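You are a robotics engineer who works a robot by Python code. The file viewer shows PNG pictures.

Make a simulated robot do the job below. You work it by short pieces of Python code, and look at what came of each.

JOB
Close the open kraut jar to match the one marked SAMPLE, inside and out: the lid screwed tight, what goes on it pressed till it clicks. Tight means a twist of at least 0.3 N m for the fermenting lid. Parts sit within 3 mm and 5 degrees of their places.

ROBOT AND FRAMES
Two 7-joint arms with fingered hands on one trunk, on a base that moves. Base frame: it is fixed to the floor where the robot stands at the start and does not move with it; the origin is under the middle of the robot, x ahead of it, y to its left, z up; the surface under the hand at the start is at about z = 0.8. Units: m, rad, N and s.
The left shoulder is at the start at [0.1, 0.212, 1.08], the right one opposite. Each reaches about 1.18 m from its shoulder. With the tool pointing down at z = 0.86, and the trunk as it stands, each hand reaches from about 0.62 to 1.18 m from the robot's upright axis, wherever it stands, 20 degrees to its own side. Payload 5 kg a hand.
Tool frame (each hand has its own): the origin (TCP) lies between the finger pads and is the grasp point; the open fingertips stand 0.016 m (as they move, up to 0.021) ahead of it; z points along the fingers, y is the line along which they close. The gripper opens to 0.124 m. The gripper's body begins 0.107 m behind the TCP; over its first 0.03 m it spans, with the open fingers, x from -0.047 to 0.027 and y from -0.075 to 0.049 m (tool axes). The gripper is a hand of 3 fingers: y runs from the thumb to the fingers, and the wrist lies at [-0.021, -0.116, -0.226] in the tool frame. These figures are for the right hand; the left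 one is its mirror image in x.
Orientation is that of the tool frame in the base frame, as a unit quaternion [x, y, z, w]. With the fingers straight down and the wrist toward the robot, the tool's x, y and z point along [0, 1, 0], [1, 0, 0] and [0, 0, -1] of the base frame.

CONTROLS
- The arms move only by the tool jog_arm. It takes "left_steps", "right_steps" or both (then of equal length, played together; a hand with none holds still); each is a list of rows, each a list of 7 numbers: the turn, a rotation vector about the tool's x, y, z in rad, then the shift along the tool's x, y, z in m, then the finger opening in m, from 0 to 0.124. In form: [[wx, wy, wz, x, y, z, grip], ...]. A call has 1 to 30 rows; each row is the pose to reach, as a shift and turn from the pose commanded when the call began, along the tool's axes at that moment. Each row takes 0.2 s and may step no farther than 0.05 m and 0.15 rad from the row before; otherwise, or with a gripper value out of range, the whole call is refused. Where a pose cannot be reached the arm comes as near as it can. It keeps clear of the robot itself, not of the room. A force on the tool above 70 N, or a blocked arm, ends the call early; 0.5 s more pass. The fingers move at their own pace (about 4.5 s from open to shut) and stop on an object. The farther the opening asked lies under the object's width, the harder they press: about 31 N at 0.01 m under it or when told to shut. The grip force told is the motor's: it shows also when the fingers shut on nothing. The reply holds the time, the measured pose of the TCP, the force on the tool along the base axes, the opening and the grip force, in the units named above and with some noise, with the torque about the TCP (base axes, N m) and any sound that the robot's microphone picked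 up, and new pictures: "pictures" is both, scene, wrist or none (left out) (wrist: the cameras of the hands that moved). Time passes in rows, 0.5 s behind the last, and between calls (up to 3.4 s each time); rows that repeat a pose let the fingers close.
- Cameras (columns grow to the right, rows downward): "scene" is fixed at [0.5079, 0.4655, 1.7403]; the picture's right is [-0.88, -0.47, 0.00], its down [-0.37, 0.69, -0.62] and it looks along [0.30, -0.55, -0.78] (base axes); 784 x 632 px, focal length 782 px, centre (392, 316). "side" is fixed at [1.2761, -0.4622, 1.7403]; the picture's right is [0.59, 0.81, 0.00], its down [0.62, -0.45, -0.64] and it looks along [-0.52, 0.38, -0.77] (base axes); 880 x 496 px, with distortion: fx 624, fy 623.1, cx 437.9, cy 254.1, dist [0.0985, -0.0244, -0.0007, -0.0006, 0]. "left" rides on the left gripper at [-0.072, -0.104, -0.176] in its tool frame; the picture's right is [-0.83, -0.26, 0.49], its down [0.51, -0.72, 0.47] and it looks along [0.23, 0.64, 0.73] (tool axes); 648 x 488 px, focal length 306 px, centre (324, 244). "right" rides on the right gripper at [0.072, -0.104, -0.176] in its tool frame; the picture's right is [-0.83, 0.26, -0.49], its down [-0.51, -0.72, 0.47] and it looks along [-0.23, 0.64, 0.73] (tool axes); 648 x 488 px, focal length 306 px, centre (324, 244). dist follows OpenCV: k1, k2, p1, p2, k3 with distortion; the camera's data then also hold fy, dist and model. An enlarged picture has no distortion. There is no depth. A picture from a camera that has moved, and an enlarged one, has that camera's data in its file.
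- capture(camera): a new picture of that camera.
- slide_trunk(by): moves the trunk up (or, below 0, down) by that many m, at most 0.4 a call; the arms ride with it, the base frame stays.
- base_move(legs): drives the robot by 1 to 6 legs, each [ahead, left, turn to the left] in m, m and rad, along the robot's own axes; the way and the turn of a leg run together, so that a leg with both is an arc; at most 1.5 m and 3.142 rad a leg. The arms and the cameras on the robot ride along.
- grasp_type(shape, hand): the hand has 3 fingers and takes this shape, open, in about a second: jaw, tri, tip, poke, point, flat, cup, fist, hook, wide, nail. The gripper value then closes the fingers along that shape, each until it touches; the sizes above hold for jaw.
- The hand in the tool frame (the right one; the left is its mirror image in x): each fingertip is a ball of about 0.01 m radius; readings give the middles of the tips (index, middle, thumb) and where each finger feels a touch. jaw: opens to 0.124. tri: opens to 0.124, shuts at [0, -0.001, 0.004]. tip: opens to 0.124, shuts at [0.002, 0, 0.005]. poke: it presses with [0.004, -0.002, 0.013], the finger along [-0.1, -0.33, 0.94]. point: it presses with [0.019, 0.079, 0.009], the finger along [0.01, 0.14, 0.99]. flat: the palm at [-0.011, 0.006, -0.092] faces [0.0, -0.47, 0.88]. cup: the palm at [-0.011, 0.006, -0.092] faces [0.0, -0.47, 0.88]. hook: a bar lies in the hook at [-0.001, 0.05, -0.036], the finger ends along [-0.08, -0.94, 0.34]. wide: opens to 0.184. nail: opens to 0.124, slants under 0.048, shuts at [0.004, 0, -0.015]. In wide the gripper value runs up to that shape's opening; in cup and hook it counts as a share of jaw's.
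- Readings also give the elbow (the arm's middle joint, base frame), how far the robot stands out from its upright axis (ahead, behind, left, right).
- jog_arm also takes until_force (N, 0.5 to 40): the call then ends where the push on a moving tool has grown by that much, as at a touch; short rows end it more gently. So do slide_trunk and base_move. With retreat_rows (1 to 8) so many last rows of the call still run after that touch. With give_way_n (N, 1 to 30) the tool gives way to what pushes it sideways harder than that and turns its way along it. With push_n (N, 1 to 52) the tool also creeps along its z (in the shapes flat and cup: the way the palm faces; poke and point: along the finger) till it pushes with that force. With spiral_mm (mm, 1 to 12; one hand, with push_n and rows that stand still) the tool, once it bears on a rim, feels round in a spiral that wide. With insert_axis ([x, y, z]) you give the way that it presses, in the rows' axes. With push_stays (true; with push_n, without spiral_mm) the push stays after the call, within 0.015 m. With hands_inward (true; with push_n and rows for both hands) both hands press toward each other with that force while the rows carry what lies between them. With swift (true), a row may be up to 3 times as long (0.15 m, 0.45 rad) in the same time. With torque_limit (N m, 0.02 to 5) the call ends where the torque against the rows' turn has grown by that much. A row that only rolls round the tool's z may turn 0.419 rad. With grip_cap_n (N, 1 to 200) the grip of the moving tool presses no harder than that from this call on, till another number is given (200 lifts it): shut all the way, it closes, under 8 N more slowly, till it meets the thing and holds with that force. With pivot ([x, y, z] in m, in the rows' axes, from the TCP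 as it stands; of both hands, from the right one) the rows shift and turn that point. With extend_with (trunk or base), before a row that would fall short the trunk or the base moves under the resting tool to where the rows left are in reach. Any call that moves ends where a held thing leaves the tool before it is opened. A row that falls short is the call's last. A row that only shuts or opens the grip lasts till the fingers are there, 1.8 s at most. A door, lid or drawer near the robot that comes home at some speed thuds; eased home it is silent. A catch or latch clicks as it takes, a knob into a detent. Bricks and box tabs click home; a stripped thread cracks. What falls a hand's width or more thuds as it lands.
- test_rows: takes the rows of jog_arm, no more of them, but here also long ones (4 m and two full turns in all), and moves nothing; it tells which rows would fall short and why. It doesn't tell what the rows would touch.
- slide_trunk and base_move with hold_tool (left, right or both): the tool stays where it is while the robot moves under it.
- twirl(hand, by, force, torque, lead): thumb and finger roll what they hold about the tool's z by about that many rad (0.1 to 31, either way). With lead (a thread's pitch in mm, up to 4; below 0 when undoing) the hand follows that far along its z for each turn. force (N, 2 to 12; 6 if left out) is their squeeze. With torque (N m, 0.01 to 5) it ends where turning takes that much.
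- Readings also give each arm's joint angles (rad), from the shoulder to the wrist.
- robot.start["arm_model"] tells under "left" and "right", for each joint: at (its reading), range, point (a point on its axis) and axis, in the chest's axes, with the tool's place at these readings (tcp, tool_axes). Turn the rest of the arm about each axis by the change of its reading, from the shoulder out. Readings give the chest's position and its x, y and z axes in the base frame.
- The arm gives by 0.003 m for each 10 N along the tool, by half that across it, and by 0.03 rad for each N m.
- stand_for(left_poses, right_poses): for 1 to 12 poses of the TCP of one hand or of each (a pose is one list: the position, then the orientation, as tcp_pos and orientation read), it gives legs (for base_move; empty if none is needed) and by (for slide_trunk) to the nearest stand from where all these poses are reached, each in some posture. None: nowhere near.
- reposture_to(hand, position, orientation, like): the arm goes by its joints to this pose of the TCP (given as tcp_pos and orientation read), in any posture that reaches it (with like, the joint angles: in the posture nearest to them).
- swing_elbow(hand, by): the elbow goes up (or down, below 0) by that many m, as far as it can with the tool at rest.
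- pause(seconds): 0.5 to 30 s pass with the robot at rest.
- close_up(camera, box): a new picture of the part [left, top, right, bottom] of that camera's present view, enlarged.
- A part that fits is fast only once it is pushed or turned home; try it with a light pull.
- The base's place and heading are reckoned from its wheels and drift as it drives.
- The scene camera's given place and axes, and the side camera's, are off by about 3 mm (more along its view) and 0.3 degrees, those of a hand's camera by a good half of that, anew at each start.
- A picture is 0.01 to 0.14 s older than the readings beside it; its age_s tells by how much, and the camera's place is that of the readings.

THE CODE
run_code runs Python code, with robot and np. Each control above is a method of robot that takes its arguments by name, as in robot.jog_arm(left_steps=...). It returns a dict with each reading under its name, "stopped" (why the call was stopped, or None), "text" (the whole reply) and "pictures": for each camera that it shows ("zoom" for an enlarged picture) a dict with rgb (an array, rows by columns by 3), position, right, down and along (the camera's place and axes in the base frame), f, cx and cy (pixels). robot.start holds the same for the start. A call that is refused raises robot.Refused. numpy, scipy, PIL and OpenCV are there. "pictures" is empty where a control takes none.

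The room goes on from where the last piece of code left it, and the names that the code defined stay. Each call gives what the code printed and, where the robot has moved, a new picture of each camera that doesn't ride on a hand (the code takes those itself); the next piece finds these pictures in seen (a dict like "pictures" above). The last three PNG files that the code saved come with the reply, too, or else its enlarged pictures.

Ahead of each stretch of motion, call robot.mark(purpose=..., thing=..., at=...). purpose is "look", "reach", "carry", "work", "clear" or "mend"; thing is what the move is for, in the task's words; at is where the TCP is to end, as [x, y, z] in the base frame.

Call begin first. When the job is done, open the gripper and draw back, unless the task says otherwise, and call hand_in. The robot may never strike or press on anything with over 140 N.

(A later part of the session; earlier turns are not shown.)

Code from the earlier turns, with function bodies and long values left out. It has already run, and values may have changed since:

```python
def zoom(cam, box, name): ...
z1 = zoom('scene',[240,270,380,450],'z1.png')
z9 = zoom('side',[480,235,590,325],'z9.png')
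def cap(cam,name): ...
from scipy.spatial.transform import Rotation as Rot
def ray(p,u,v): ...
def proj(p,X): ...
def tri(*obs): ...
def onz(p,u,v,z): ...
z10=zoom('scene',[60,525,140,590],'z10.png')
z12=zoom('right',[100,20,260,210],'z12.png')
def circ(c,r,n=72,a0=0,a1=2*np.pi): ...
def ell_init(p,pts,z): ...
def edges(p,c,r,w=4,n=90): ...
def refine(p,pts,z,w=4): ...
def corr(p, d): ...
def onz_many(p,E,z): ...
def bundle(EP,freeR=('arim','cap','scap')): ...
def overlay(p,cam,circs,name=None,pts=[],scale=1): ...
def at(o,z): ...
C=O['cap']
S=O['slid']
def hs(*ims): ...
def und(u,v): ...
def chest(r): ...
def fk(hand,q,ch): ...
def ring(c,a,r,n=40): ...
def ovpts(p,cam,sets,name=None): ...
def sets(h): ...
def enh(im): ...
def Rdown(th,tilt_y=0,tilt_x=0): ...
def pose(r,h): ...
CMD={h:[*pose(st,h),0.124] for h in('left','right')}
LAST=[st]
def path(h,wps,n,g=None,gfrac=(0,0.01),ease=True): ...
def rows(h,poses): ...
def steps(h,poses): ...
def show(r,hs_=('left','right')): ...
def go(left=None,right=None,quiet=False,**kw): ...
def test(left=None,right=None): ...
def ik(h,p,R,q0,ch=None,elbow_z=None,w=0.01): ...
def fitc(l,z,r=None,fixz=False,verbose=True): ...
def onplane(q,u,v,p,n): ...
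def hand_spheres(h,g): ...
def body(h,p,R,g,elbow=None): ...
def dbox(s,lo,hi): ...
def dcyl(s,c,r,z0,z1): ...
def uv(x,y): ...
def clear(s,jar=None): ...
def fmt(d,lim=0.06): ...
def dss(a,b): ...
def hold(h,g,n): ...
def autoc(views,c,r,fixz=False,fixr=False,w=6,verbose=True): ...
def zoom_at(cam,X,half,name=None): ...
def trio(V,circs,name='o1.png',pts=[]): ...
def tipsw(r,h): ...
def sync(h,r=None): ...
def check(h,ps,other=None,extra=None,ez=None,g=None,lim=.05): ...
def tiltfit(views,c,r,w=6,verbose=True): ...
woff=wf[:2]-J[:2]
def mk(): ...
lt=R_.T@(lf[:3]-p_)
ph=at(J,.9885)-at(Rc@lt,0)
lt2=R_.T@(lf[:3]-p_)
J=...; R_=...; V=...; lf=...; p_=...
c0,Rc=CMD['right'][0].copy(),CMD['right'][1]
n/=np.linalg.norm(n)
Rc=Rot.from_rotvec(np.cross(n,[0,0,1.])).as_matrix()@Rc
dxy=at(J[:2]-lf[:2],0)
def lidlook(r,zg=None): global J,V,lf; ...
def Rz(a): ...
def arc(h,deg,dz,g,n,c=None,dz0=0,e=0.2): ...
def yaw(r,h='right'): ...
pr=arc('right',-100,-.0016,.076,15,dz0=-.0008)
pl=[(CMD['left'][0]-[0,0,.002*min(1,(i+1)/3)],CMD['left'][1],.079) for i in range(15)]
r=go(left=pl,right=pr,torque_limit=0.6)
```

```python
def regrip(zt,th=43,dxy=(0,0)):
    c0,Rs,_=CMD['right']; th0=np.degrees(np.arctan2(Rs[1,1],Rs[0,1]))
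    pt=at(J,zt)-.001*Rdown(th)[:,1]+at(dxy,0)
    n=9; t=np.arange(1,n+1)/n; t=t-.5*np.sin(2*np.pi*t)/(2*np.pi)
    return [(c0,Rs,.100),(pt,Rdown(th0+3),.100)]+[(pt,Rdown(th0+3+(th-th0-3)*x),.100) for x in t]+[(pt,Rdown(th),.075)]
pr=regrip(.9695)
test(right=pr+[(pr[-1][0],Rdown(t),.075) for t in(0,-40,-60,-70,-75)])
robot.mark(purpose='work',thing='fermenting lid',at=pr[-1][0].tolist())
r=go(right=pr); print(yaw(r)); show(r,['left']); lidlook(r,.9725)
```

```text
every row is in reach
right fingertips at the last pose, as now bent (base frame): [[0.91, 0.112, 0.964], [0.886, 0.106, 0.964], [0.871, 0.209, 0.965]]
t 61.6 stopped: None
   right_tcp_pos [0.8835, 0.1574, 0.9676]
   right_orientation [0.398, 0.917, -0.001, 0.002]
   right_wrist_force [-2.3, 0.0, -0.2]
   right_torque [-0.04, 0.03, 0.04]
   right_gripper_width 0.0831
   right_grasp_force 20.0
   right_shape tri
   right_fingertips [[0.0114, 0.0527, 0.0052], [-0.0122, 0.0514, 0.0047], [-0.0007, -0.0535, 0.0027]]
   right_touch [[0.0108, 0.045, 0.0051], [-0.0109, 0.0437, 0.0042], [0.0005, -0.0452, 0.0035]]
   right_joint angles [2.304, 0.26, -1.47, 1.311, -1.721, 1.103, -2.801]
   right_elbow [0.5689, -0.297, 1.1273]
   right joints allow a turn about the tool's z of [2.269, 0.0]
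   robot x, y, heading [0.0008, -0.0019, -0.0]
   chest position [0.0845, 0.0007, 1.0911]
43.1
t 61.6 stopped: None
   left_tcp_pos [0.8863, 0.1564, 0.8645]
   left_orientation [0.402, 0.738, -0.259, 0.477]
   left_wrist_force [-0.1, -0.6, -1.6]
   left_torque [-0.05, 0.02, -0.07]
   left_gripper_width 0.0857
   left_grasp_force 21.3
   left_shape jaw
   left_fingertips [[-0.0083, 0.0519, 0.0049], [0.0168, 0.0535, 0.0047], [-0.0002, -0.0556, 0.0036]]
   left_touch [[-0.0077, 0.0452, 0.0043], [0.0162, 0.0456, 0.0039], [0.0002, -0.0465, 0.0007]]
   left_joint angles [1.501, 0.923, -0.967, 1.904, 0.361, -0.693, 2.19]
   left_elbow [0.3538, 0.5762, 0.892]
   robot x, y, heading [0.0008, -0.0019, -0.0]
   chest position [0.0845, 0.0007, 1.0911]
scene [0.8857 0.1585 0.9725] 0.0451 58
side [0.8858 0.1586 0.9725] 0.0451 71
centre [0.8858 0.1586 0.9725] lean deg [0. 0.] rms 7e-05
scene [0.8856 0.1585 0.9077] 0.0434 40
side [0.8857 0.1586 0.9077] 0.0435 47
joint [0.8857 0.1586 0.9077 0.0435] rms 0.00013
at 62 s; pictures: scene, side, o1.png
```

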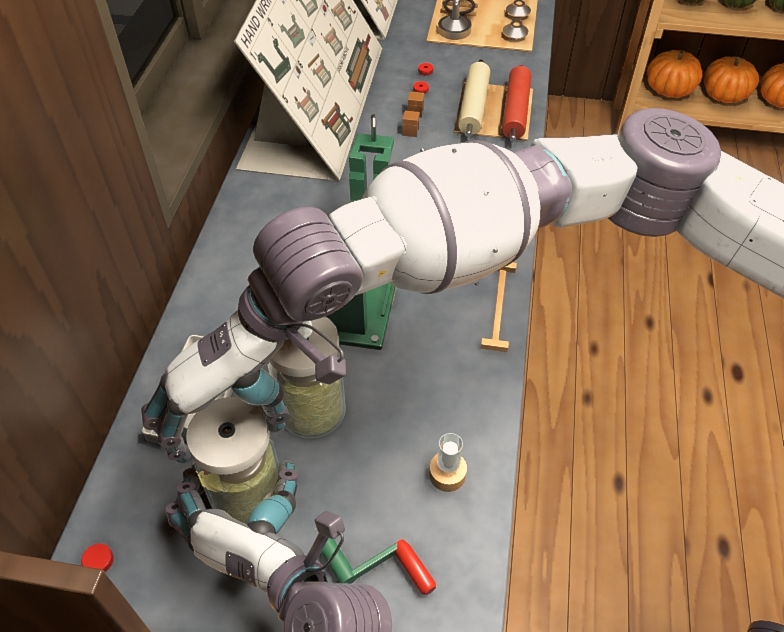

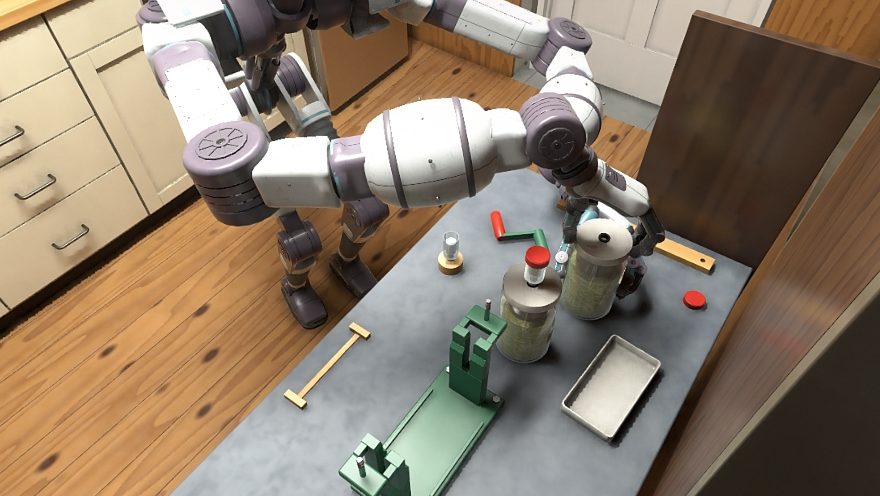

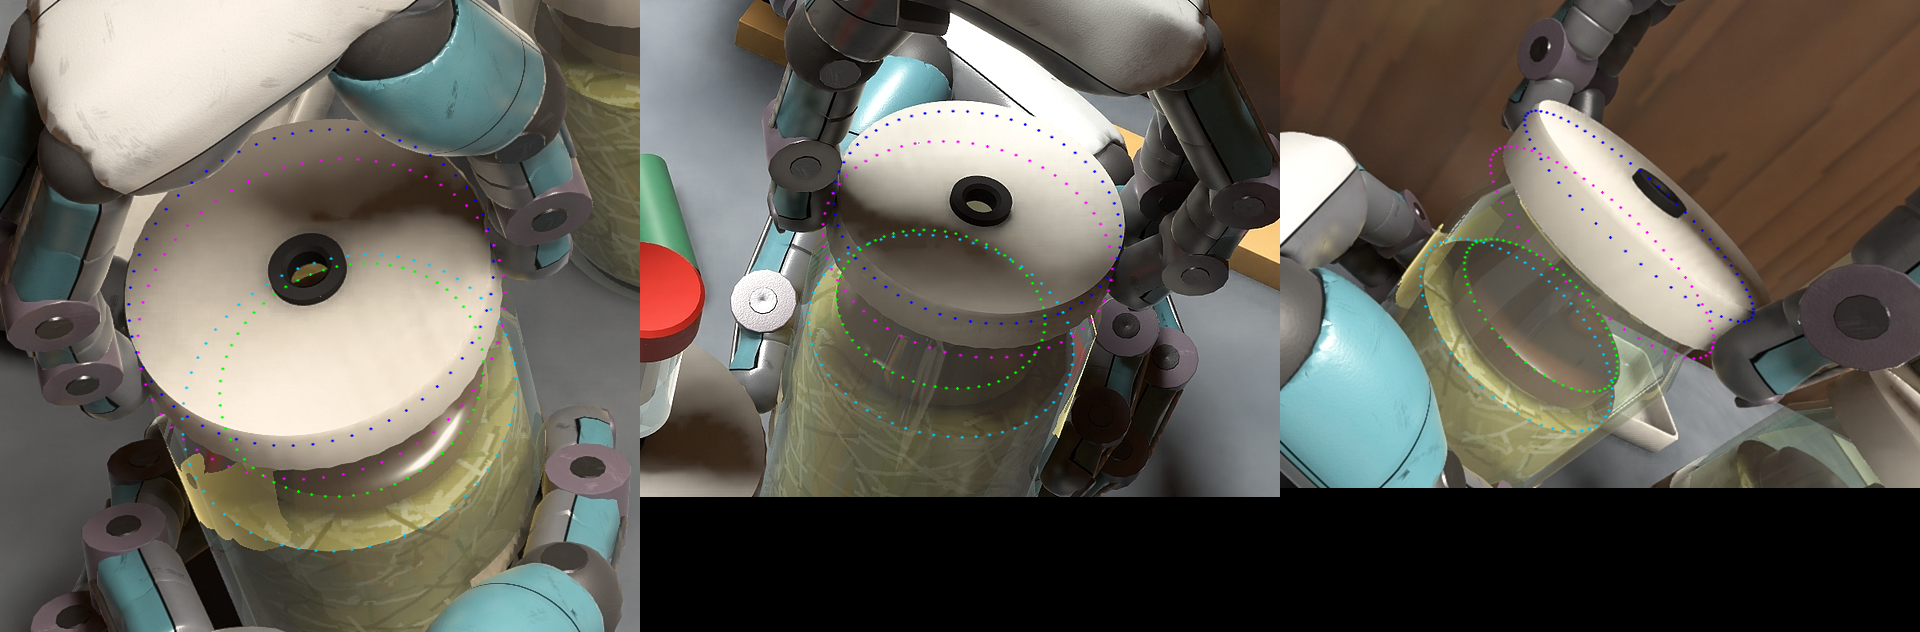

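```python
sync('right')
pr=arc('right',-122,-.0017,.075,18)
sl=body('left',*pose(LAST[0],'left'),.09,np.array(LAST[0]['left_elbow']))
print(steps('right',pr)); check('right',pr,sl,g=.1,ez=1.13,lim=.08)
def brief(r):
    print('t',r['time_s'],r['stopped'],'yaw',yaw(r),[ (k,r[k]) for k in r if 'sound' in k or 'heard' in k])
    for h in('right','left'): print('  ',h,r[h+'_tcp_pos'],'F',r[h+'_wrist_force'],'T',r[h+'_torque'],'w',r[h+'_gripper_width'],r[h+'_grasp_force'],'elbow',r[h+'_elbow'])
r=go(right=pr,torque_limit=0.6,quiet=True); brief(r); print(r['right_joint angles'])
```

```text
(np.float64(0.0004), 0.141)
right {'panel': 0.08, 'sample': 0.023, 'jar': -0.0, 'other': 0.026} q [ 2.42 -0.25 -1.73  0.67 -1.8   2.01 -0.98] elbow [ 0.5461 -0.0566  1.1677] err 0.0
t 65.7 None yaw -78.9 []
   right [0.8865, 0.1623, 0.967] F [-6.2, -2.4, -0.3] T [-0.03, 0.04, 0.03] w 0.0821 20.0 elbow [0.548, -0.0537, 1.1662]
   left [0.8867, 0.1579, 0.8642] F [6.2, 4.5, -0.8] T [-0.13, 0.13, -0.05] w 0.0858 21.9 elbow [0.3478, 0.5782, 0.8933]
[2.405, -0.265, -1.705, 0.646, -1.836, 2.014, -0.997]
at 66 s; pictures: scene, side
```

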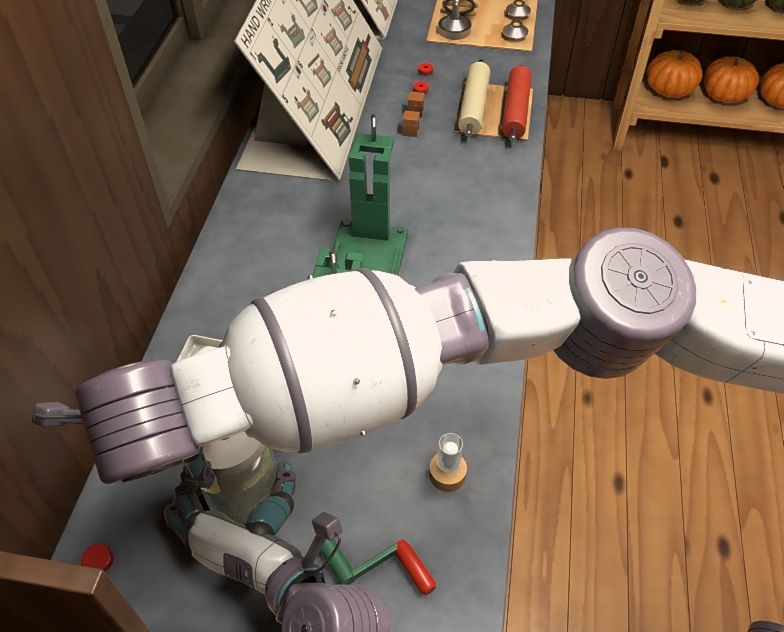

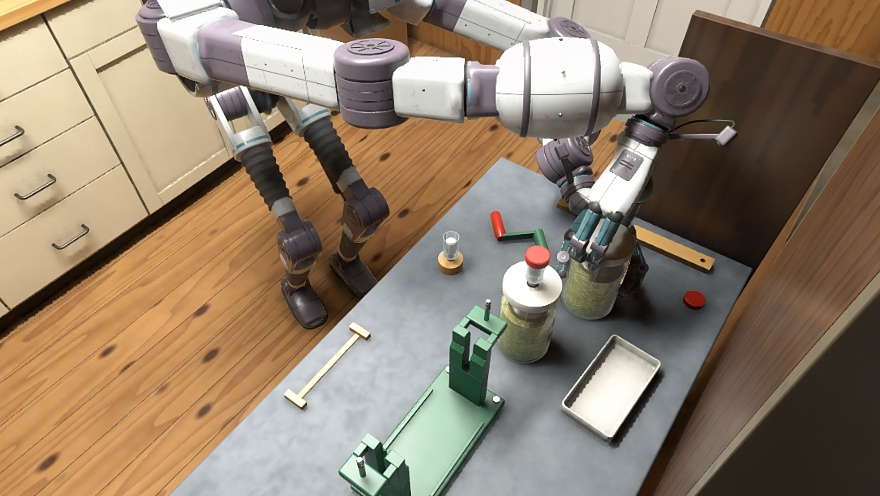

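```python
pr=regrip(.9668,dxy=(-.0013,-.0002))
r=go(right=pr,quiet=True); brief(r); lidlook(r,.9708)
def wcheck():
    a=autoc(V[:2],at(J[:2]+woff,.9196),.034,fixz=True,fixr=True,w=3,verbose=False); print('weight offset',a[:2]-J[:2],np.linalg.norm(a[:2]-J[:2]))
    try:
        b=autoc([V[2]],at(J,.9077),.0435,fixr=True,verbose=False); c=autoc([V[2]],b[:3]+at(woff,.0119),.034,fixr=True,fixz=True,w=3,verbose=False); print('left cam',c[:2]-b[:2])
    except Exception as e: print(e)
wcheck()
```

```text
t 71.2 None yaw 43.0 []
   right [0.886, 0.1578, 0.9666] F [-0.3, 0.2, -0.6] T [-0.04, 0.08, -0.03] w 0.0821 20.2 elbow [0.565, -0.3008, 1.1419]
   left [0.8857, 0.1581, 0.8646] F [-0.6, 1.8, -1.1] T [-0.02, -0.02, 0.0] w 0.0866 23.5 elbow [0.3505, 0.5747, 0.8931]
scene [0.8862 0.1603 0.9708] 0.045 67
side [0.8862 0.1604 0.9708] 0.0451 71
centre [0.8862 0.1604 0.9708] lean deg [0.1 0. ] rms 8e-05
scene [0.8868 0.1598 0.9077] 0.0442 31
side [0.8861 0.1604 0.9077] 0.0435 37
joint [0.8862 0.1604 0.9077 0.0435] rms 0.00029
joint [0.884  0.1595 0.9196 0.034 ] rms 0.00016
weight offset [-0.0022 -0.0009] 0.00238389921712012
joint [0.8851 0.1594 0.907  0.0435] rms 0.00012
joint [0.8831 0.1584 0.9189 0.034 ] rms 0.00013
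left cam [-0.002  -0.0009]
at 71 s; pictures: scene, side, o1.png
```

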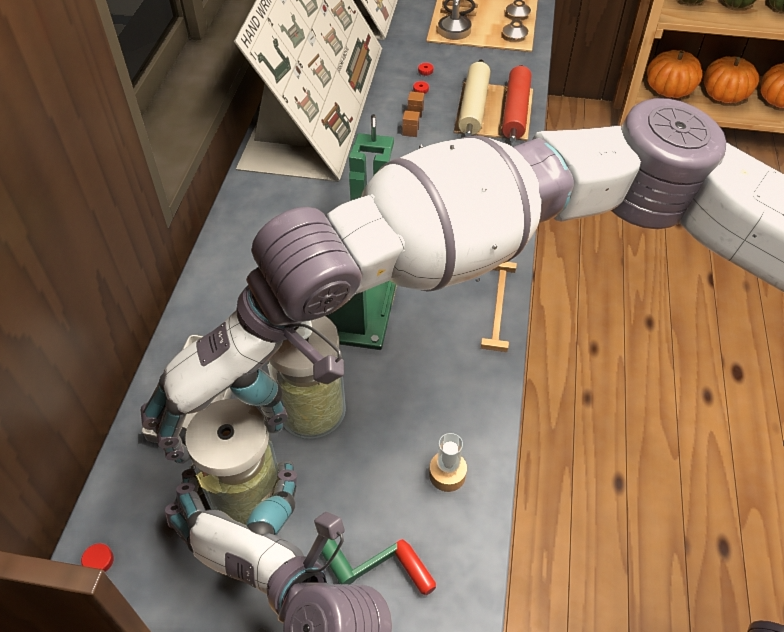

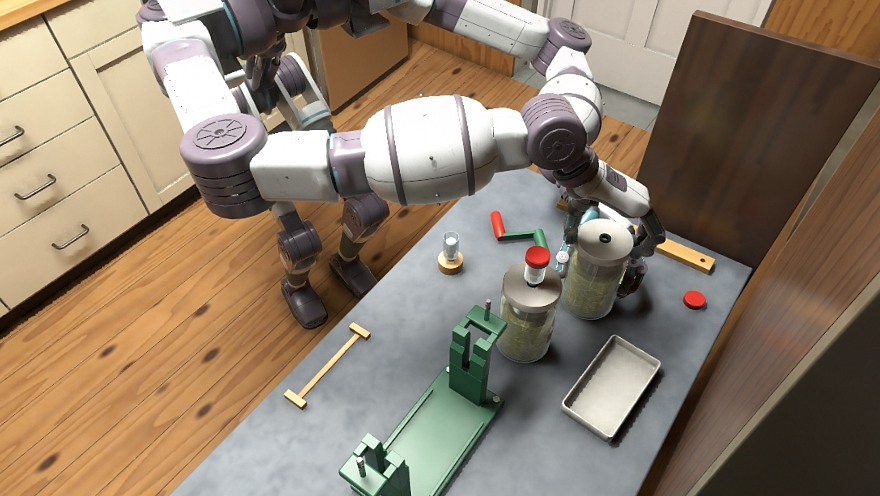

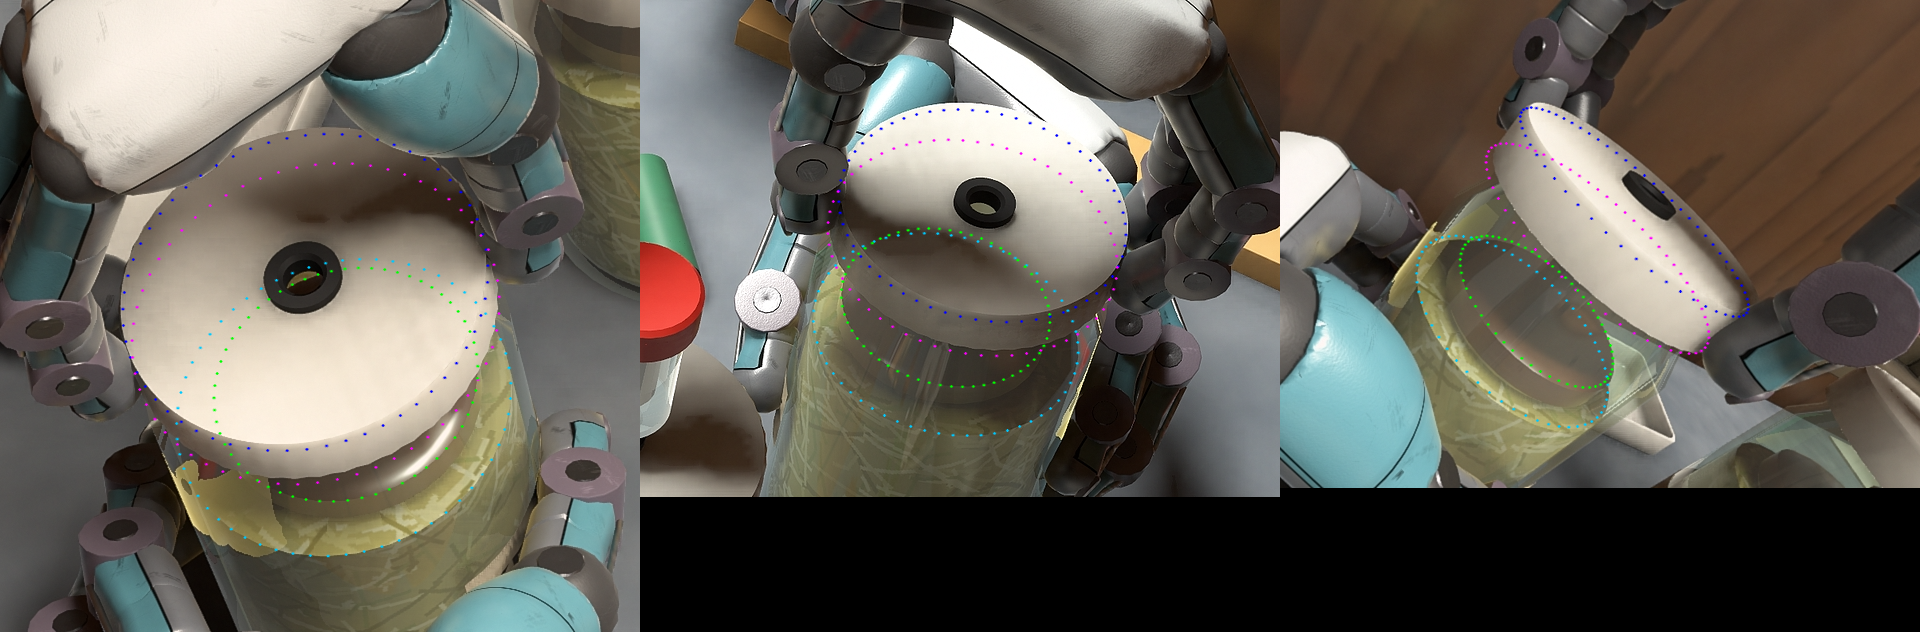

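```python
sync('right')
pr=arc('right',-122,-.0019,.075,18,c=CMD['right'][0][:2]+[.0003,.0003])
r=go(right=pr,torque_limit=0.6,quiet=True); brief(r)
if not r['stopped']:
    pr=regrip(.9655,dxy=(.0,-.0015))
    r=go(right=pr,quiet=True); brief(r)
lidlook(r,.9691); wcheck()
```

```text
t 75.3 None yaw -79.0 []
   right [0.8849, 0.1596, 0.9653] F [-4.1, 1.0, -0.7] T [0.17, 0.1, 0.07] w 0.0816 19.3 elbow [0.5484, -0.0613, 1.1646]
   left [0.886, 0.1578, 0.8649] F [2.7, 2.3, 0.9] T [0.0, 0.06, 0.03] w 0.0875 25.2 elbow [0.3518, 0.576, 0.8911]
t 80.1 None yaw 43.0 []
   right [0.8849, 0.1588, 0.9674] F [-1.5, -0.5, 0.0] T [-0.01, 0.01, -0.03] w 0.0825 19.9 elbow [0.5689, -0.3033, 1.1414]
   left [0.8859, 0.1576, 0.8647] F [1.3, 2.4, -0.5] T [0.07, -0.06, 0.05] w 0.0859 21.7 elbow [0.3491, 0.5763, 0.8892]
scene [0.8863 0.1597 0.9691] 0.0451 59
side [0.8863 0.1598 0.9691] 0.0451 72
centre [0.8863 0.1597 0.9692] lean deg [0.1 0. ] rms 0.0001
scene [0.8863 0.1596 0.9077] 0.0434 37
side [0.8863 0.1597 0.9077] 0.0435 43
joint [0.8863 0.1597 0.9077 0.0435] rms 0.00013
joint [0.8842 0.1588 0.9196 0.034 ] rms 0.00015
weight offset [-0.0021 -0.0008] 0.002279415112900585
joint [0.8897 0.1569 0.9052 0.0435] rms 0.00015
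joint [0.8878 0.1546 0.9171 0.034 ] rms 0.00102
left cam [-0.0019 -0.0023]
at 80 s; pictures: scene, side, o1.png
```

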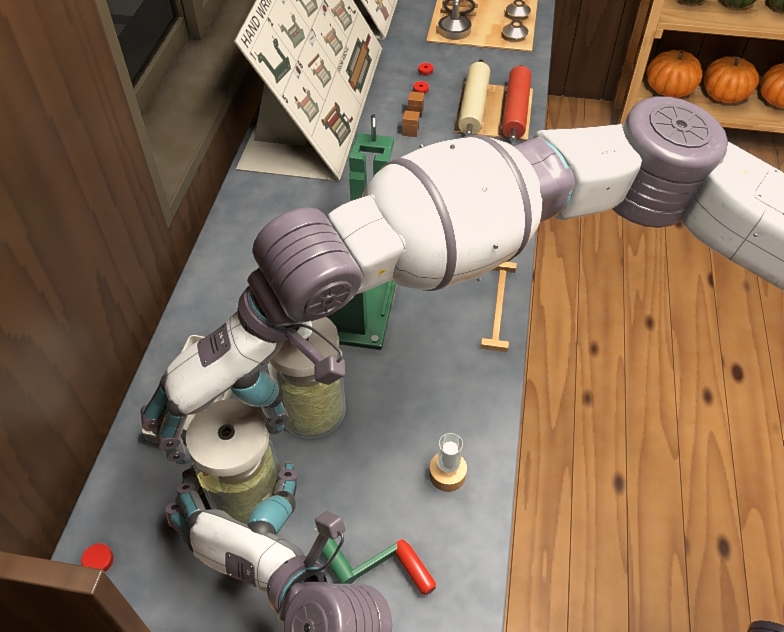

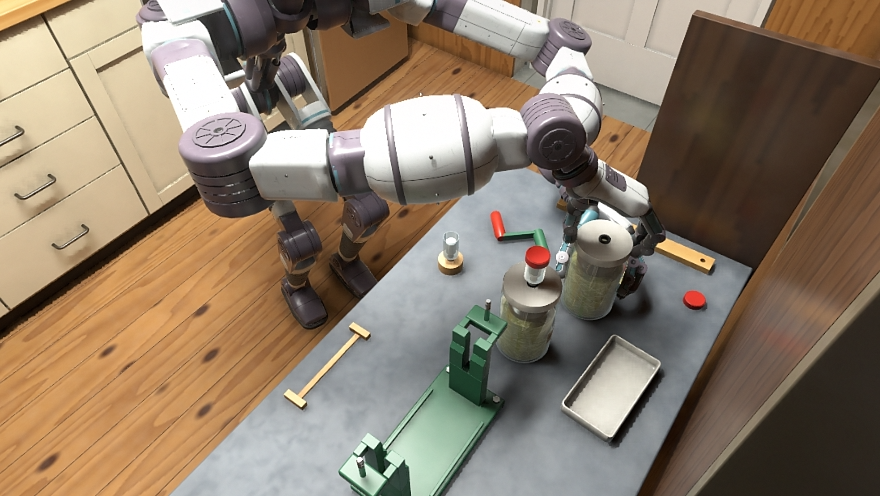

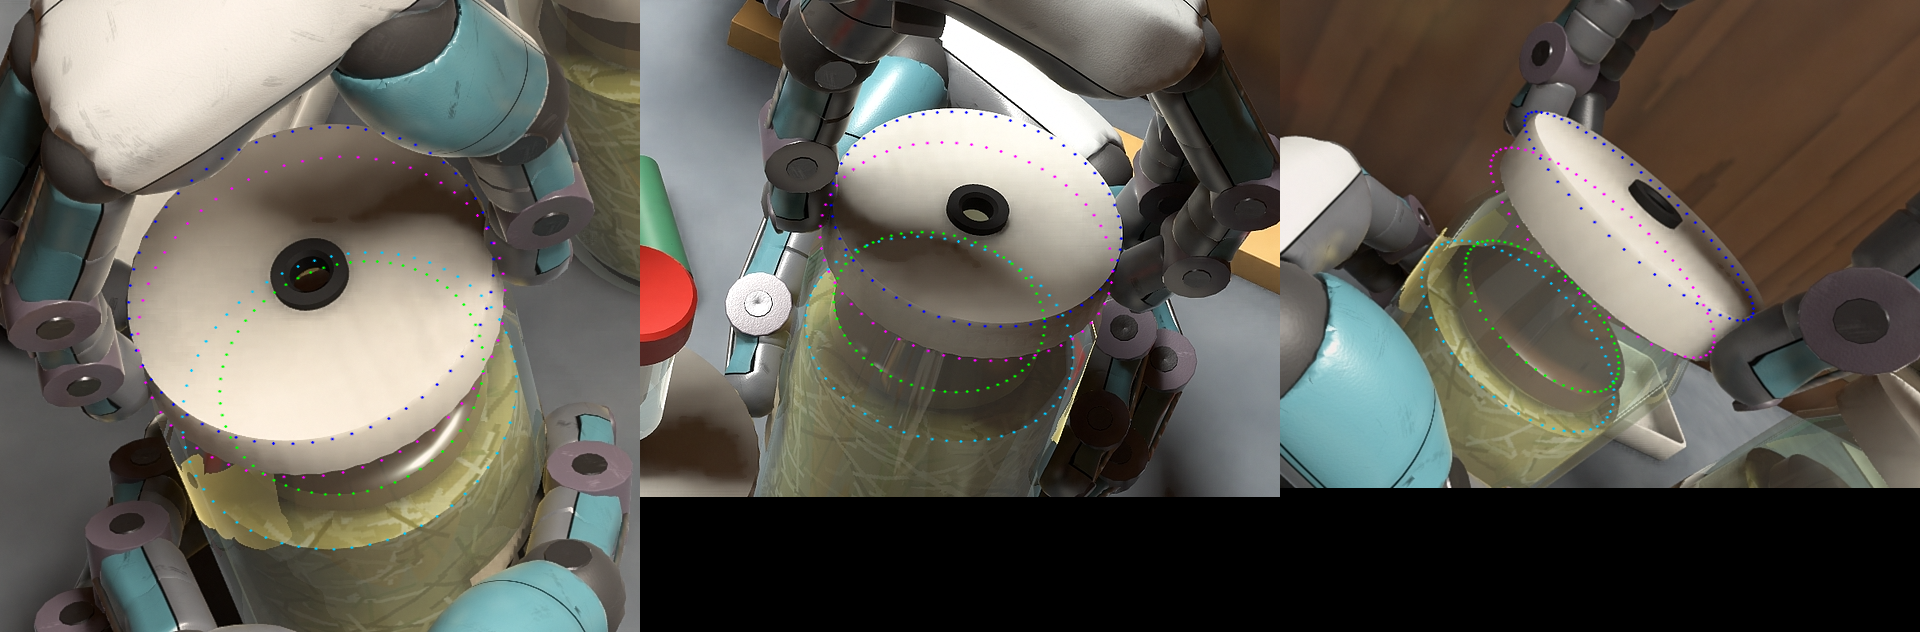

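```python
sync('right')
p0,Rs,_=CMD['right']; c=p0+[.0003,.0003,0]
inc=np.r_[6,8.3,8.3,8.3,8.3,8.3,8.3,7,6,5,4,3,[2.3]*18]; ang=np.cumsum(inc); print(ang[-1])
pr=[(c+Rz(-a)@(p0-c)+[0,0,-.0055*a/360],Rz(-a)@Rs,.075) for a in ang]
r=go(right=pr,torque_limit=0.45,quiet=True); brief(r); print(r['text'])
lidlook(r,.9676)
```

```text
122.19999999999995
t 86.4 stopped in row 21 (right hand): the torque grew by the amount asked; the commanded pose is now the measured one yaw -55.1 []
   right [0.8842, 0.1595, 0.9662] F [-2.4, 0.9, 0.1] T [0.0, 0.03, 0.31] w 0.0815 19.2 elbow [0.5609, -0.1323, 1.1906]
   left [0.8864, 0.1573, 0.8658] F [1.8, -0.3, -4.0] T [-0.01, 0.09, -0.24] w 0.0859 22.5 elbow [0.3487, 0.5791, 0.8935]
time_s: 86.4
left_tcp_pos: [0.8864, 0.1573, 0.8658]
left_orientation: [0.407, 0.735, -0.263, 0.475]
left_wrist_force: [1.8, -0.3, -4.0]
left_torque: [-0.01, 0.09, -0.24]
left_gripper_width: 0.0859
left_grasp_force: 22.5
left_shape: jaw
left_fingertips: [[-0.0083, 0.0519, 0.0049], [0.0159, 0.0542, 0.0055], [0.0014, -0.0544, 0.0038]]
left_touch: [[-0.0072, 0.0452, 0.0044], [0.0162, 0.0475, 0.0045], [0.0013, -0.0466, 0.0008]]
left_joint angles: [1.501, 0.925, -0.969, 1.897, 0.379, -0.675, 2.169]
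left_elbow: [0.3487, 0.5791, 0.8935]
right_tcp_pos: [0.8842, 0.1595, 0.9662]
right_orientation: [0.954, 0.3, 0.002, -0.002]
right_wrist_force: [-2.4, 0.9, 0.1]
right_torque: [0.0, 0.03, 0.31]
right_gripper_width: 0.0815
right_grasp_force: 19.2
right_shape: tri
right_fingertips: [[0.0128, 0.0505, 0.0048], [-0.0118, 0.0529, 0.0054], [0.0012, -0.0517, 0.0037]]
right_touch: [[0.009, 0.045, 0.0052], [-0.0106, 0.0448, 0.005], [0.0001, -0.0452, 0.0029]]
right_joint angles: [2.449, -0.091, -1.728, 1.009, -1.861, 1.824, -1.173]
right_elbow: [0.5609, -0.1323, 1.1906]
right joints allow a turn about the tool's z of: [0.698, -1.745]
trunk travel left (down, up): [-0.27, 0.293]
robot x, y, heading: [0.0008, -0.0019, -0.0]
stands out: [0.951, 0.298, 0.67, 0.283]
chest position: [0.0841, -0.0009, 1.0925]
chest axes: [[0.8048, 0.0001, -0.5935], [0.0, 1.0, 0.0], [0.5935, 0.0, 0.8048]]
stopped in row 21 (right hand): the torque grew by the amount asked; the commanded pose is now the measured one
scene [0.8858 0.1593 0.9676] 0.0445 25
side [0.8859 0.1589 0.9676] 0.0453 46
centre [0.8859 0.1591 0.9674] lean deg [ 0.5 -0.5] rms 0.00036
scene [0.8863 0.1588 0.9077] 0.0437 28
side [0.8857 0.1591 0.9077] 0.0439 43
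joint [0.886  0.1589 0.9077 0.0435] rms 0.00025
at 86 s; pictures: scene, side, o1.png
```

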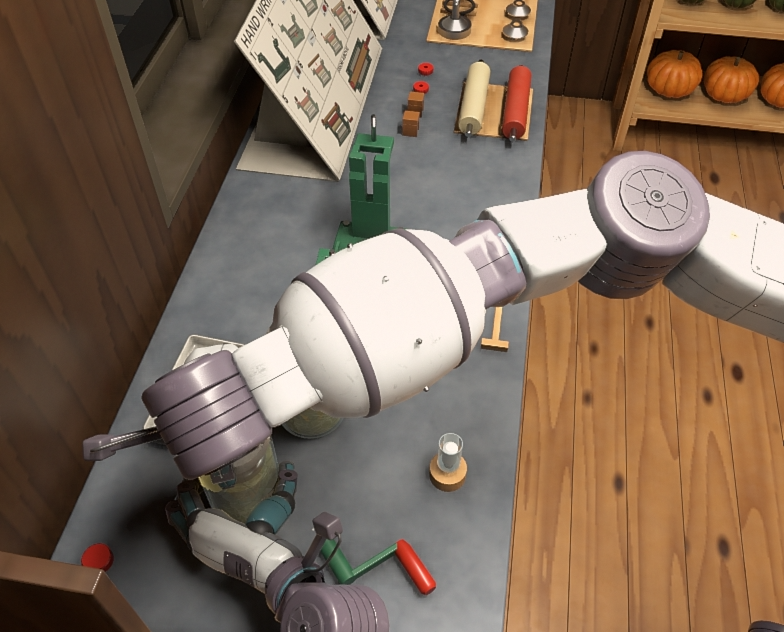

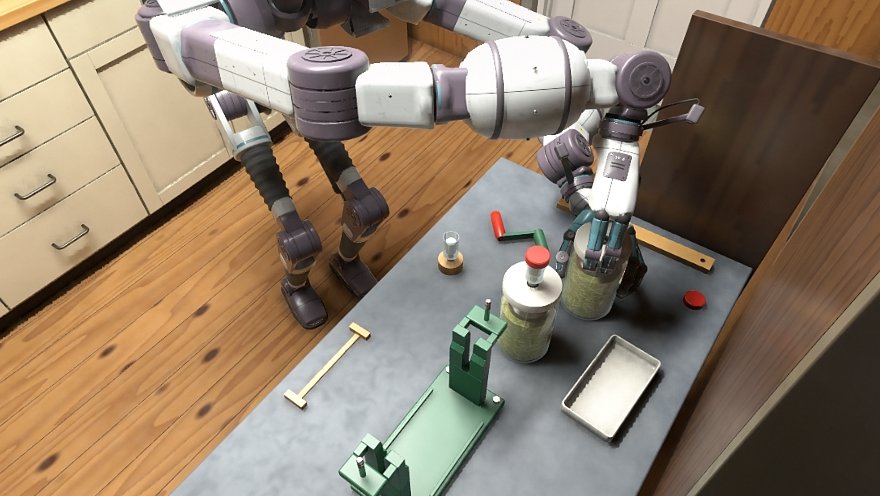

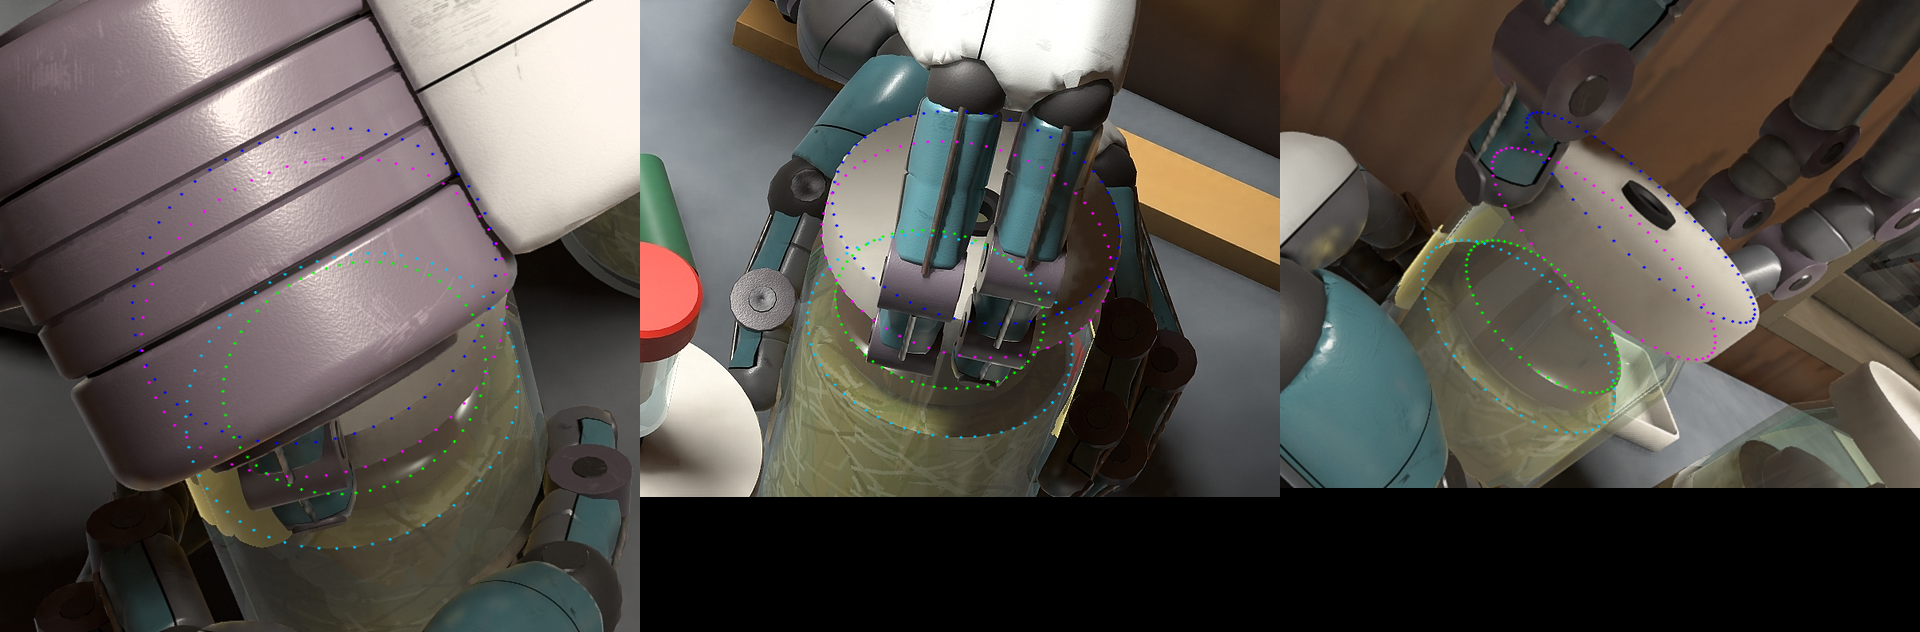

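```python
p0,Rs,_=CMD['right']
pr=[(p0,Rz(-a)@Rs,.075) for a in(.8,1.6,2.3,2.8)]
r=go(right=pr,torque_limit=0.3,quiet=True); brief(r)
```

```text
t 88.1 None yaw -57.1 []
   right [0.8844, 0.1594, 0.9662] F [0.2, 0.6, 1.8] T [-0.01, 0.01, 0.49] w 0.0815 20.0 elbow [0.5593, -0.1255, 1.1882]
   left [0.8865, 0.1572, 0.8657] F [1.2, 0.5, -6.1] T [-0.05, 0.07, -0.46] w 0.0871 25.0 elbow [0.3495, 0.5772, 0.8937]
at 88 s; pictures: scene, side
```

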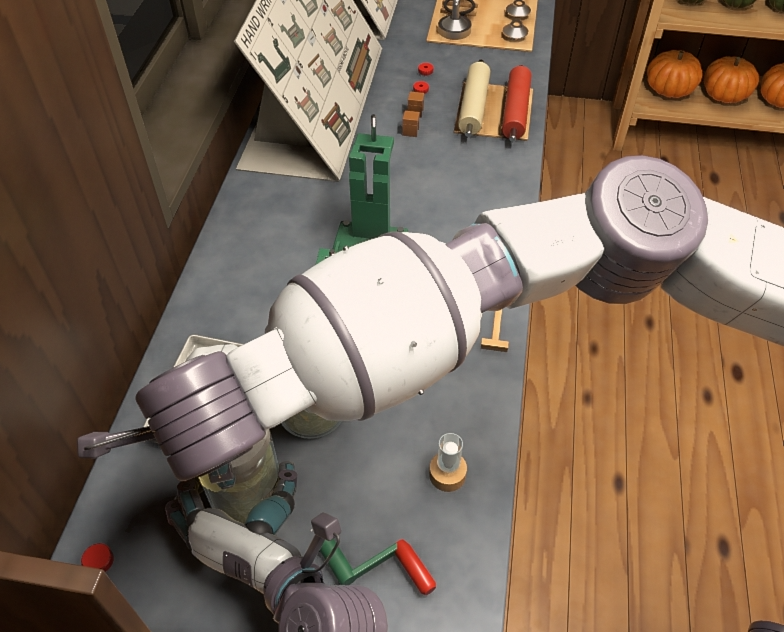

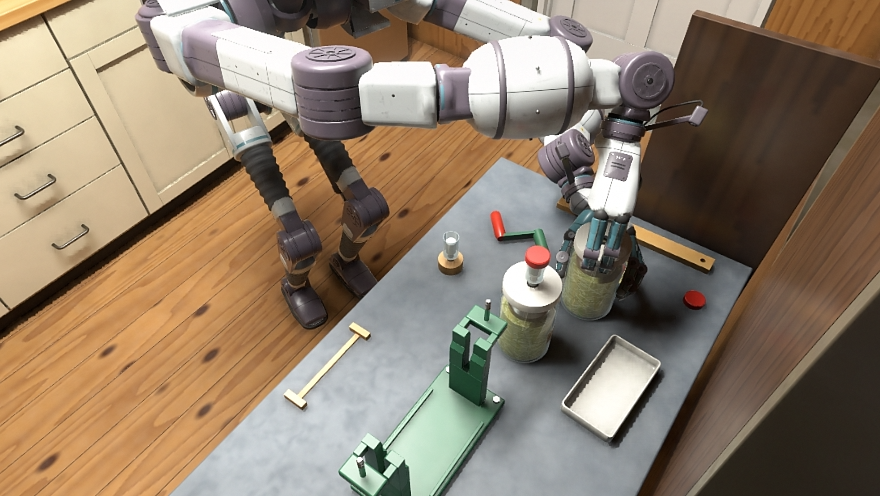

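```python
Vc=[('scene',z10),('side',zoom_at('side',at(C,.806),.035)),('left',zoom_at('left',at(C,.806),.035))]
cs=[(at(C,.8115),.0165),(at(C,.810),.018),(at(C,.80),.018)]
trio(Vc,cs,'o1.png')
cs=[(at(S,1.0372),.0165),(at(S,1.0357),.018),(at(S,1.0257),.018),(at(S,.986),.015),(at(S,.9703),.009)]
trio([('scene',z1),('side',z9),('right',z12)],cs,'o2.png')
def clear2(s,air=True):
    d=clear(s); d.pop('airlock'); d.pop('table')
    d['table']=dbox(s[-7:],(.555,-2,.7),(1.2,.125,.8))
    if air: d['jarlock']=dcyl(s,J,.016,.9,1.036)
    return d
for h in('left','right'):
  for th in(-10,0,10,20,30,40):
    for ez in(.85,1.0,1.15,1.25):
        q=np.array(LAST[0][h+'_joint angles']) if h=='right' else np.array([1.9,.5,-1.2,1.2,1.1,-1.0,.8])
        for _ in range(2): q,e,el=ik(h,at(C,.815),Rdown(th),q,ch=chest(LAST[0]),elbow_z=ez)
        d=clear2(body(h,at(C,.815),Rdown(th),.048,el))
        print(h,th,ez,round(e,3),el.round(2),q[4:].round(2),fmt(d,.045))
```

```text
left -10 0.85 0.0 [0.49 0.37 0.85] [ 0.53 -1.44 -0.08] {'panel': -0.043, 'wall': -0.021, 'bar': 0.036, 'jar': 0.043, 'table': 0.015}
left -10 1.0 0.0 [0.48 0.5  1.  ] [ 1.16 -1.06  0.27] {'panel': -0.06, 'wall': -0.021, 'bar': 0.036, 'jar': 0.043}
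left -10 1.15 0.0 [0.48 0.49 1.15] [ 1.67 -0.68  0.35] {'panel': -0.062, 'wall': -0.021, 'bar': 0.036, 'jar': 0.043}
left -10 1.25 0.0 [0.5  0.44 1.23] [ 2.14 -0.45  0.2 ] {'panel': -0.061, 'wall': -0.021, 'bar': 0.036, 'jar': 0.043}
left 0 0.85 0.0 [0.49 0.38 0.85] [ 0.45 -1.44  0.14] {'panel': -0.031, 'wall': -0.022, 'bar': 0.042, 'jar': 0.027, 'table': 0.02, 'jarlock': 0.044}
left 0 1.0 0.0 [0.48 0.5  1.  ] [ 1.03 -1.11  0.51] {'panel': -0.053, 'wall': -0.022, 'bar': 0.042, 'jar': 0.027, 'jarlock': 0.044}
left 0 1.15 0.0 [0.49 0.49 1.15] [ 1.47 -0.74  0.66] {'panel': -0.055, 'wall': -0.022, 'bar': 0.042, 'jar': 0.027, 'jarlock': 0.044}
left 0 1.25 0.0 [0.5  0.43 1.23] [ 1.86 -0.48  0.62] {'panel': -0.049, 'wall': -0.022, 'bar': 0.042, 'jar': 0.027, 'jarlock': 0.044}
left 10 0.85 0.0 [0.49 0.38 0.85] [ 0.35 -1.47  0.33] {'panel': -0.017, 'wall': -0.022, 'jar': 0.017, 'table': 0.018, 'jarlock': 0.029}
left 10 1.0 0.0 [0.48 0.49 1.  ] [ 0.92 -1.18  0.73] {'panel': -0.048, 'wall': -0.022, 'jar': 0.017, 'jarlock': 0.029}
left 10 1.15 0.0 [0.49 0.48 1.15] [ 1.34 -0.83  0.92] {'panel': -0.049, 'wall': -0.022, 'jar': 0.017, 'jarlock': 0.029}
left 10 1.25 0.0 [0.5  0.42 1.24] [ 1.68 -0.56  0.95] {'panel': -0.034, 'wall': -0.022, 'jar': 0.017, 'jarlock': 0.029}
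left 20 0.85 0.0 [0.49 0.37 0.85] [ 0.25 -1.52  0.5 ] {'panel': -0.002, 'wall': -0.019, 'jar': 0.015, 'table': 0.01, 'jarlock': 0.023}
left 20 1.0 0.0 [0.49 0.48 1.  ] [ 0.83 -1.27  0.92] {'panel': -0.038, 'wall': -0.019, 'jar': 0.015, 'jarlock': 0.023}
left 20 1.15 0.0 [0.5  0.47 1.15] [ 1.26 -0.94  1.13] {'panel': -0.037, 'wall': -0.019, 'jar': 0.015, 'jarlock': 0.023}
left 20 1.25 0.0 [0.51 0.41 1.24] [ 1.59 -0.66  1.19] {'panel': -0.018, 'wall': -0.019, 'jar': 0.015, 'jarlock': 0.023}
left 30 0.85 0.0 [0.5  0.35 0.85] [ 0.13 -1.58  0.65] {'panel': 0.011, 'wall': -0.014, 'bar': 0.042, 'jar': 0.018, 'table': -0.002, 'jarlock': 0.03}
left 30 1.0 0.0 [0.5  0.47 1.  ] [ 0.77 -1.37  1.09] {'panel': -0.025, 'wall': -0.014, 'bar': 0.042, 'jar': 0.018, 'jarlock': 0.03}
left 30 1.15 0.0 [0.5  0.46 1.15] [ 1.21 -1.04  1.31] {'panel': -0.026, 'wall': -0.014, 'bar': 0.042, 'jar': 0.018, 'jarlock': 0.03}
left 30 1.25 0.0 [0.51 0.4  1.24] [ 1.56 -0.77  1.38] {'panel': -0.008, 'wall': -0.014, 'bar': 0.042, 'jar': 0.018, 'jarlock': 0.03}
left 40 0.85 0.0 [0.51 0.33 0.85] [ 0.   -1.65  0.78] {'panel': 0.026, 'wall': -0.008, 'bar': 0.035, 'jar': 0.029, 'table': -0.015, 'jarlock': 0.029}
left 40 1.0 0.0 [0.51 0.45 1.  ] [ 0.72 -1.47  1.24] {'panel': -0.021, 'wall': -0.008, 'bar': 0.035, 'jar': 0.029, 'jarlock': 0.029}
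left 40 1.15 0.0 [0.51 0.44 1.15] [ 1.21 -1.15  1.47] {'panel': -0.019, 'wall': -0.008, 'bar': 0.035, 'jar': 0.029, 'jarlock': 0.029}
left 40 1.25 0.0 [0.52 0.38 1.24] [ 1.57 -0.88  1.53] {'panel': 0.004, 'wall': -0.008, 'bar': 0.035, 'jar': 0.029, 'jarlock': 0.029}
right -10 0.85 0.022 [0.53 0.01 1.05] [-2.21  1.14 -2.05] {'panel': 0.003, 'wall': -0.004, 'bar': 0.036, 'jar': 0.043, 'jarlock': 0.043}
right -10 1.0 0.022 [0.53 0.01 1.06] [-2.19  1.14 -2.05] {'panel': 0.003, 'wall': -0.004, 'bar': 0.036, 'jar': 0.043, 'jarlock': 0.043}
right -10 1.15 0.022 [0.53 0.01 1.06] [-2.17  1.14 -2.05] {'panel': 0.003, 'wall': -0.004, 'bar': 0.036, 'jar': 0.043, 'jarlock': 0.043}
right -10 1.25 0.022 [0.53 0.01 1.06] [-2.15  1.14 -2.04] {'panel': 0.003, 'wall': -0.004, 'bar': 0.036, 'jar': 0.043, 'jarlock': 0.043}
right 0 0.85 0.013 [0.53 0.01 1.05] [-2.15  1.06 -2.26] {'panel': 0.016, 'wall': -0.01, 'bar': 0.042, 'jar': 0.039, 'jarlock': 0.038}
right 0 1.0 0.013 [0.53 0.01 1.06] [-2.11  1.06 -2.25] {'panel': 0.016, 'wall': -0.01, 'bar': 0.042, 'jar': 0.04, 'jarlock': 0.039}
right 0 1.15 0.013 [0.53 0.01 1.06] [-2.07  1.05 -2.25] {'panel': 0.016, 'wall': -0.01, 'bar': 0.042, 'jar': 0.04, 'jarlock': 0.039}
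right 0 1.25 0.013 [0.53 0.01 1.06] [-2.05  1.05 -2.25] {'panel': 0.016, 'wall': -0.01, 'bar': 0.042, 'jar': 0.04, 'jarlock': 0.039}
right 10 0.85 0.007 [0.53 0.01 1.05] [-2.09  0.99 -2.49] {'panel': 0.031, 'wall': -0.016, 'jar': 0.035, 'jarlock': 0.033}
right 10 1.0 0.007 [0.53 0.01 1.06] [-2.01  0.98 -2.49] {'panel': 0.031, 'wall': -0.016, 'jar': 0.036, 'jarlock': 0.033}
right 10 1.15 0.007 [0.53 0.01 1.06] [-1.94  0.97 -2.48] {'panel': 0.031, 'wall': -0.016, 'jar': 0.037, 'jarlock': 0.033}
right 10 1.25 0.007 [0.53 0.01 1.06] [-1.89  0.96 -2.48] {'panel': 0.031, 'wall': -0.016, 'jar': 0.037, 'jarlock': 0.033}
right 20 0.85 0.005 [0.53 0.01 1.05] [-2.04  0.94 -2.75] {'wall': -0.02, 'jar': 0.03, 'jarlock': 0.016}
right 20 1.0 0.005 [0.53 0.01 1.06] [-1.9   0.92 -2.74] {'wall': -0.02, 'jar': 0.031, 'jarlock': 0.017}
right 20 1.15 0.005 [0.53 0.01 1.06] [-1.76  0.9  -2.74] {'wall': -0.02, 'jar': 0.032, 'jarlock': 0.017}
right 20 1.25 0.005 [0.53 0.01 1.06] [-1.66  0.89 -2.73] {'wall': -0.02, 'jar': 0.033, 'jarlock': 0.017}
right 30 0.85 0.006 [0.53 0.   1.06] [-1.75  0.88 -3.  ] {'wall': -0.022, 'jar': 0.026, 'jarlock': -0.001}
right 30 1.0 0.006 [0.53 0.   1.06] [-1.63  0.87 -3.  ] {'wall': -0.022, 'jar': 0.026, 'jarlock': -0.001}
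right 30 1.15 0.006 [0.53 0.01 1.06] [-1.5   0.85 -3.  ] {'wall': -0.022, 'jar': 0.026, 'jarlock': -0.001}
right 30 1.25 0.006 [0.53 0.   1.06] [-1.41  0.84 -3.  ] {'wall': -0.022, 'jar': 0.026, 'jarlock': -0.001}
right 40 0.85 0.024 [ 0.56 -0.06  1.07] [-1.6   0.82 -3.  ] {'wall': -0.022, 'bar': 0.041, 'jar': 0.018, 'jarlock': -0.026}
right 40 1.0 0.024 [ 0.56 -0.06  1.07] [-1.58  0.81 -3.  ] {'wall': -0.022, 'bar': 0.041, 'jar': 0.019, 'jarlock': -0.026}
right 40 1.15 0.024 [ 0.56 -0.06  1.07] [-1.56  0.81 -3.  ] {'wall': -0.022, 'bar': 0.041, 'jar': 0.019, 'jarlock': -0.026}
right 40 1.25 0.024 [ 0.56 -0.06  1.07] [-1.55  0.81 -3.  ] {'wall': -0.022, 'bar': 0.041, 'jar': 0.019, 'jarlock': -0.026}
at 88 s; pictures: o1.png, o2.png
```

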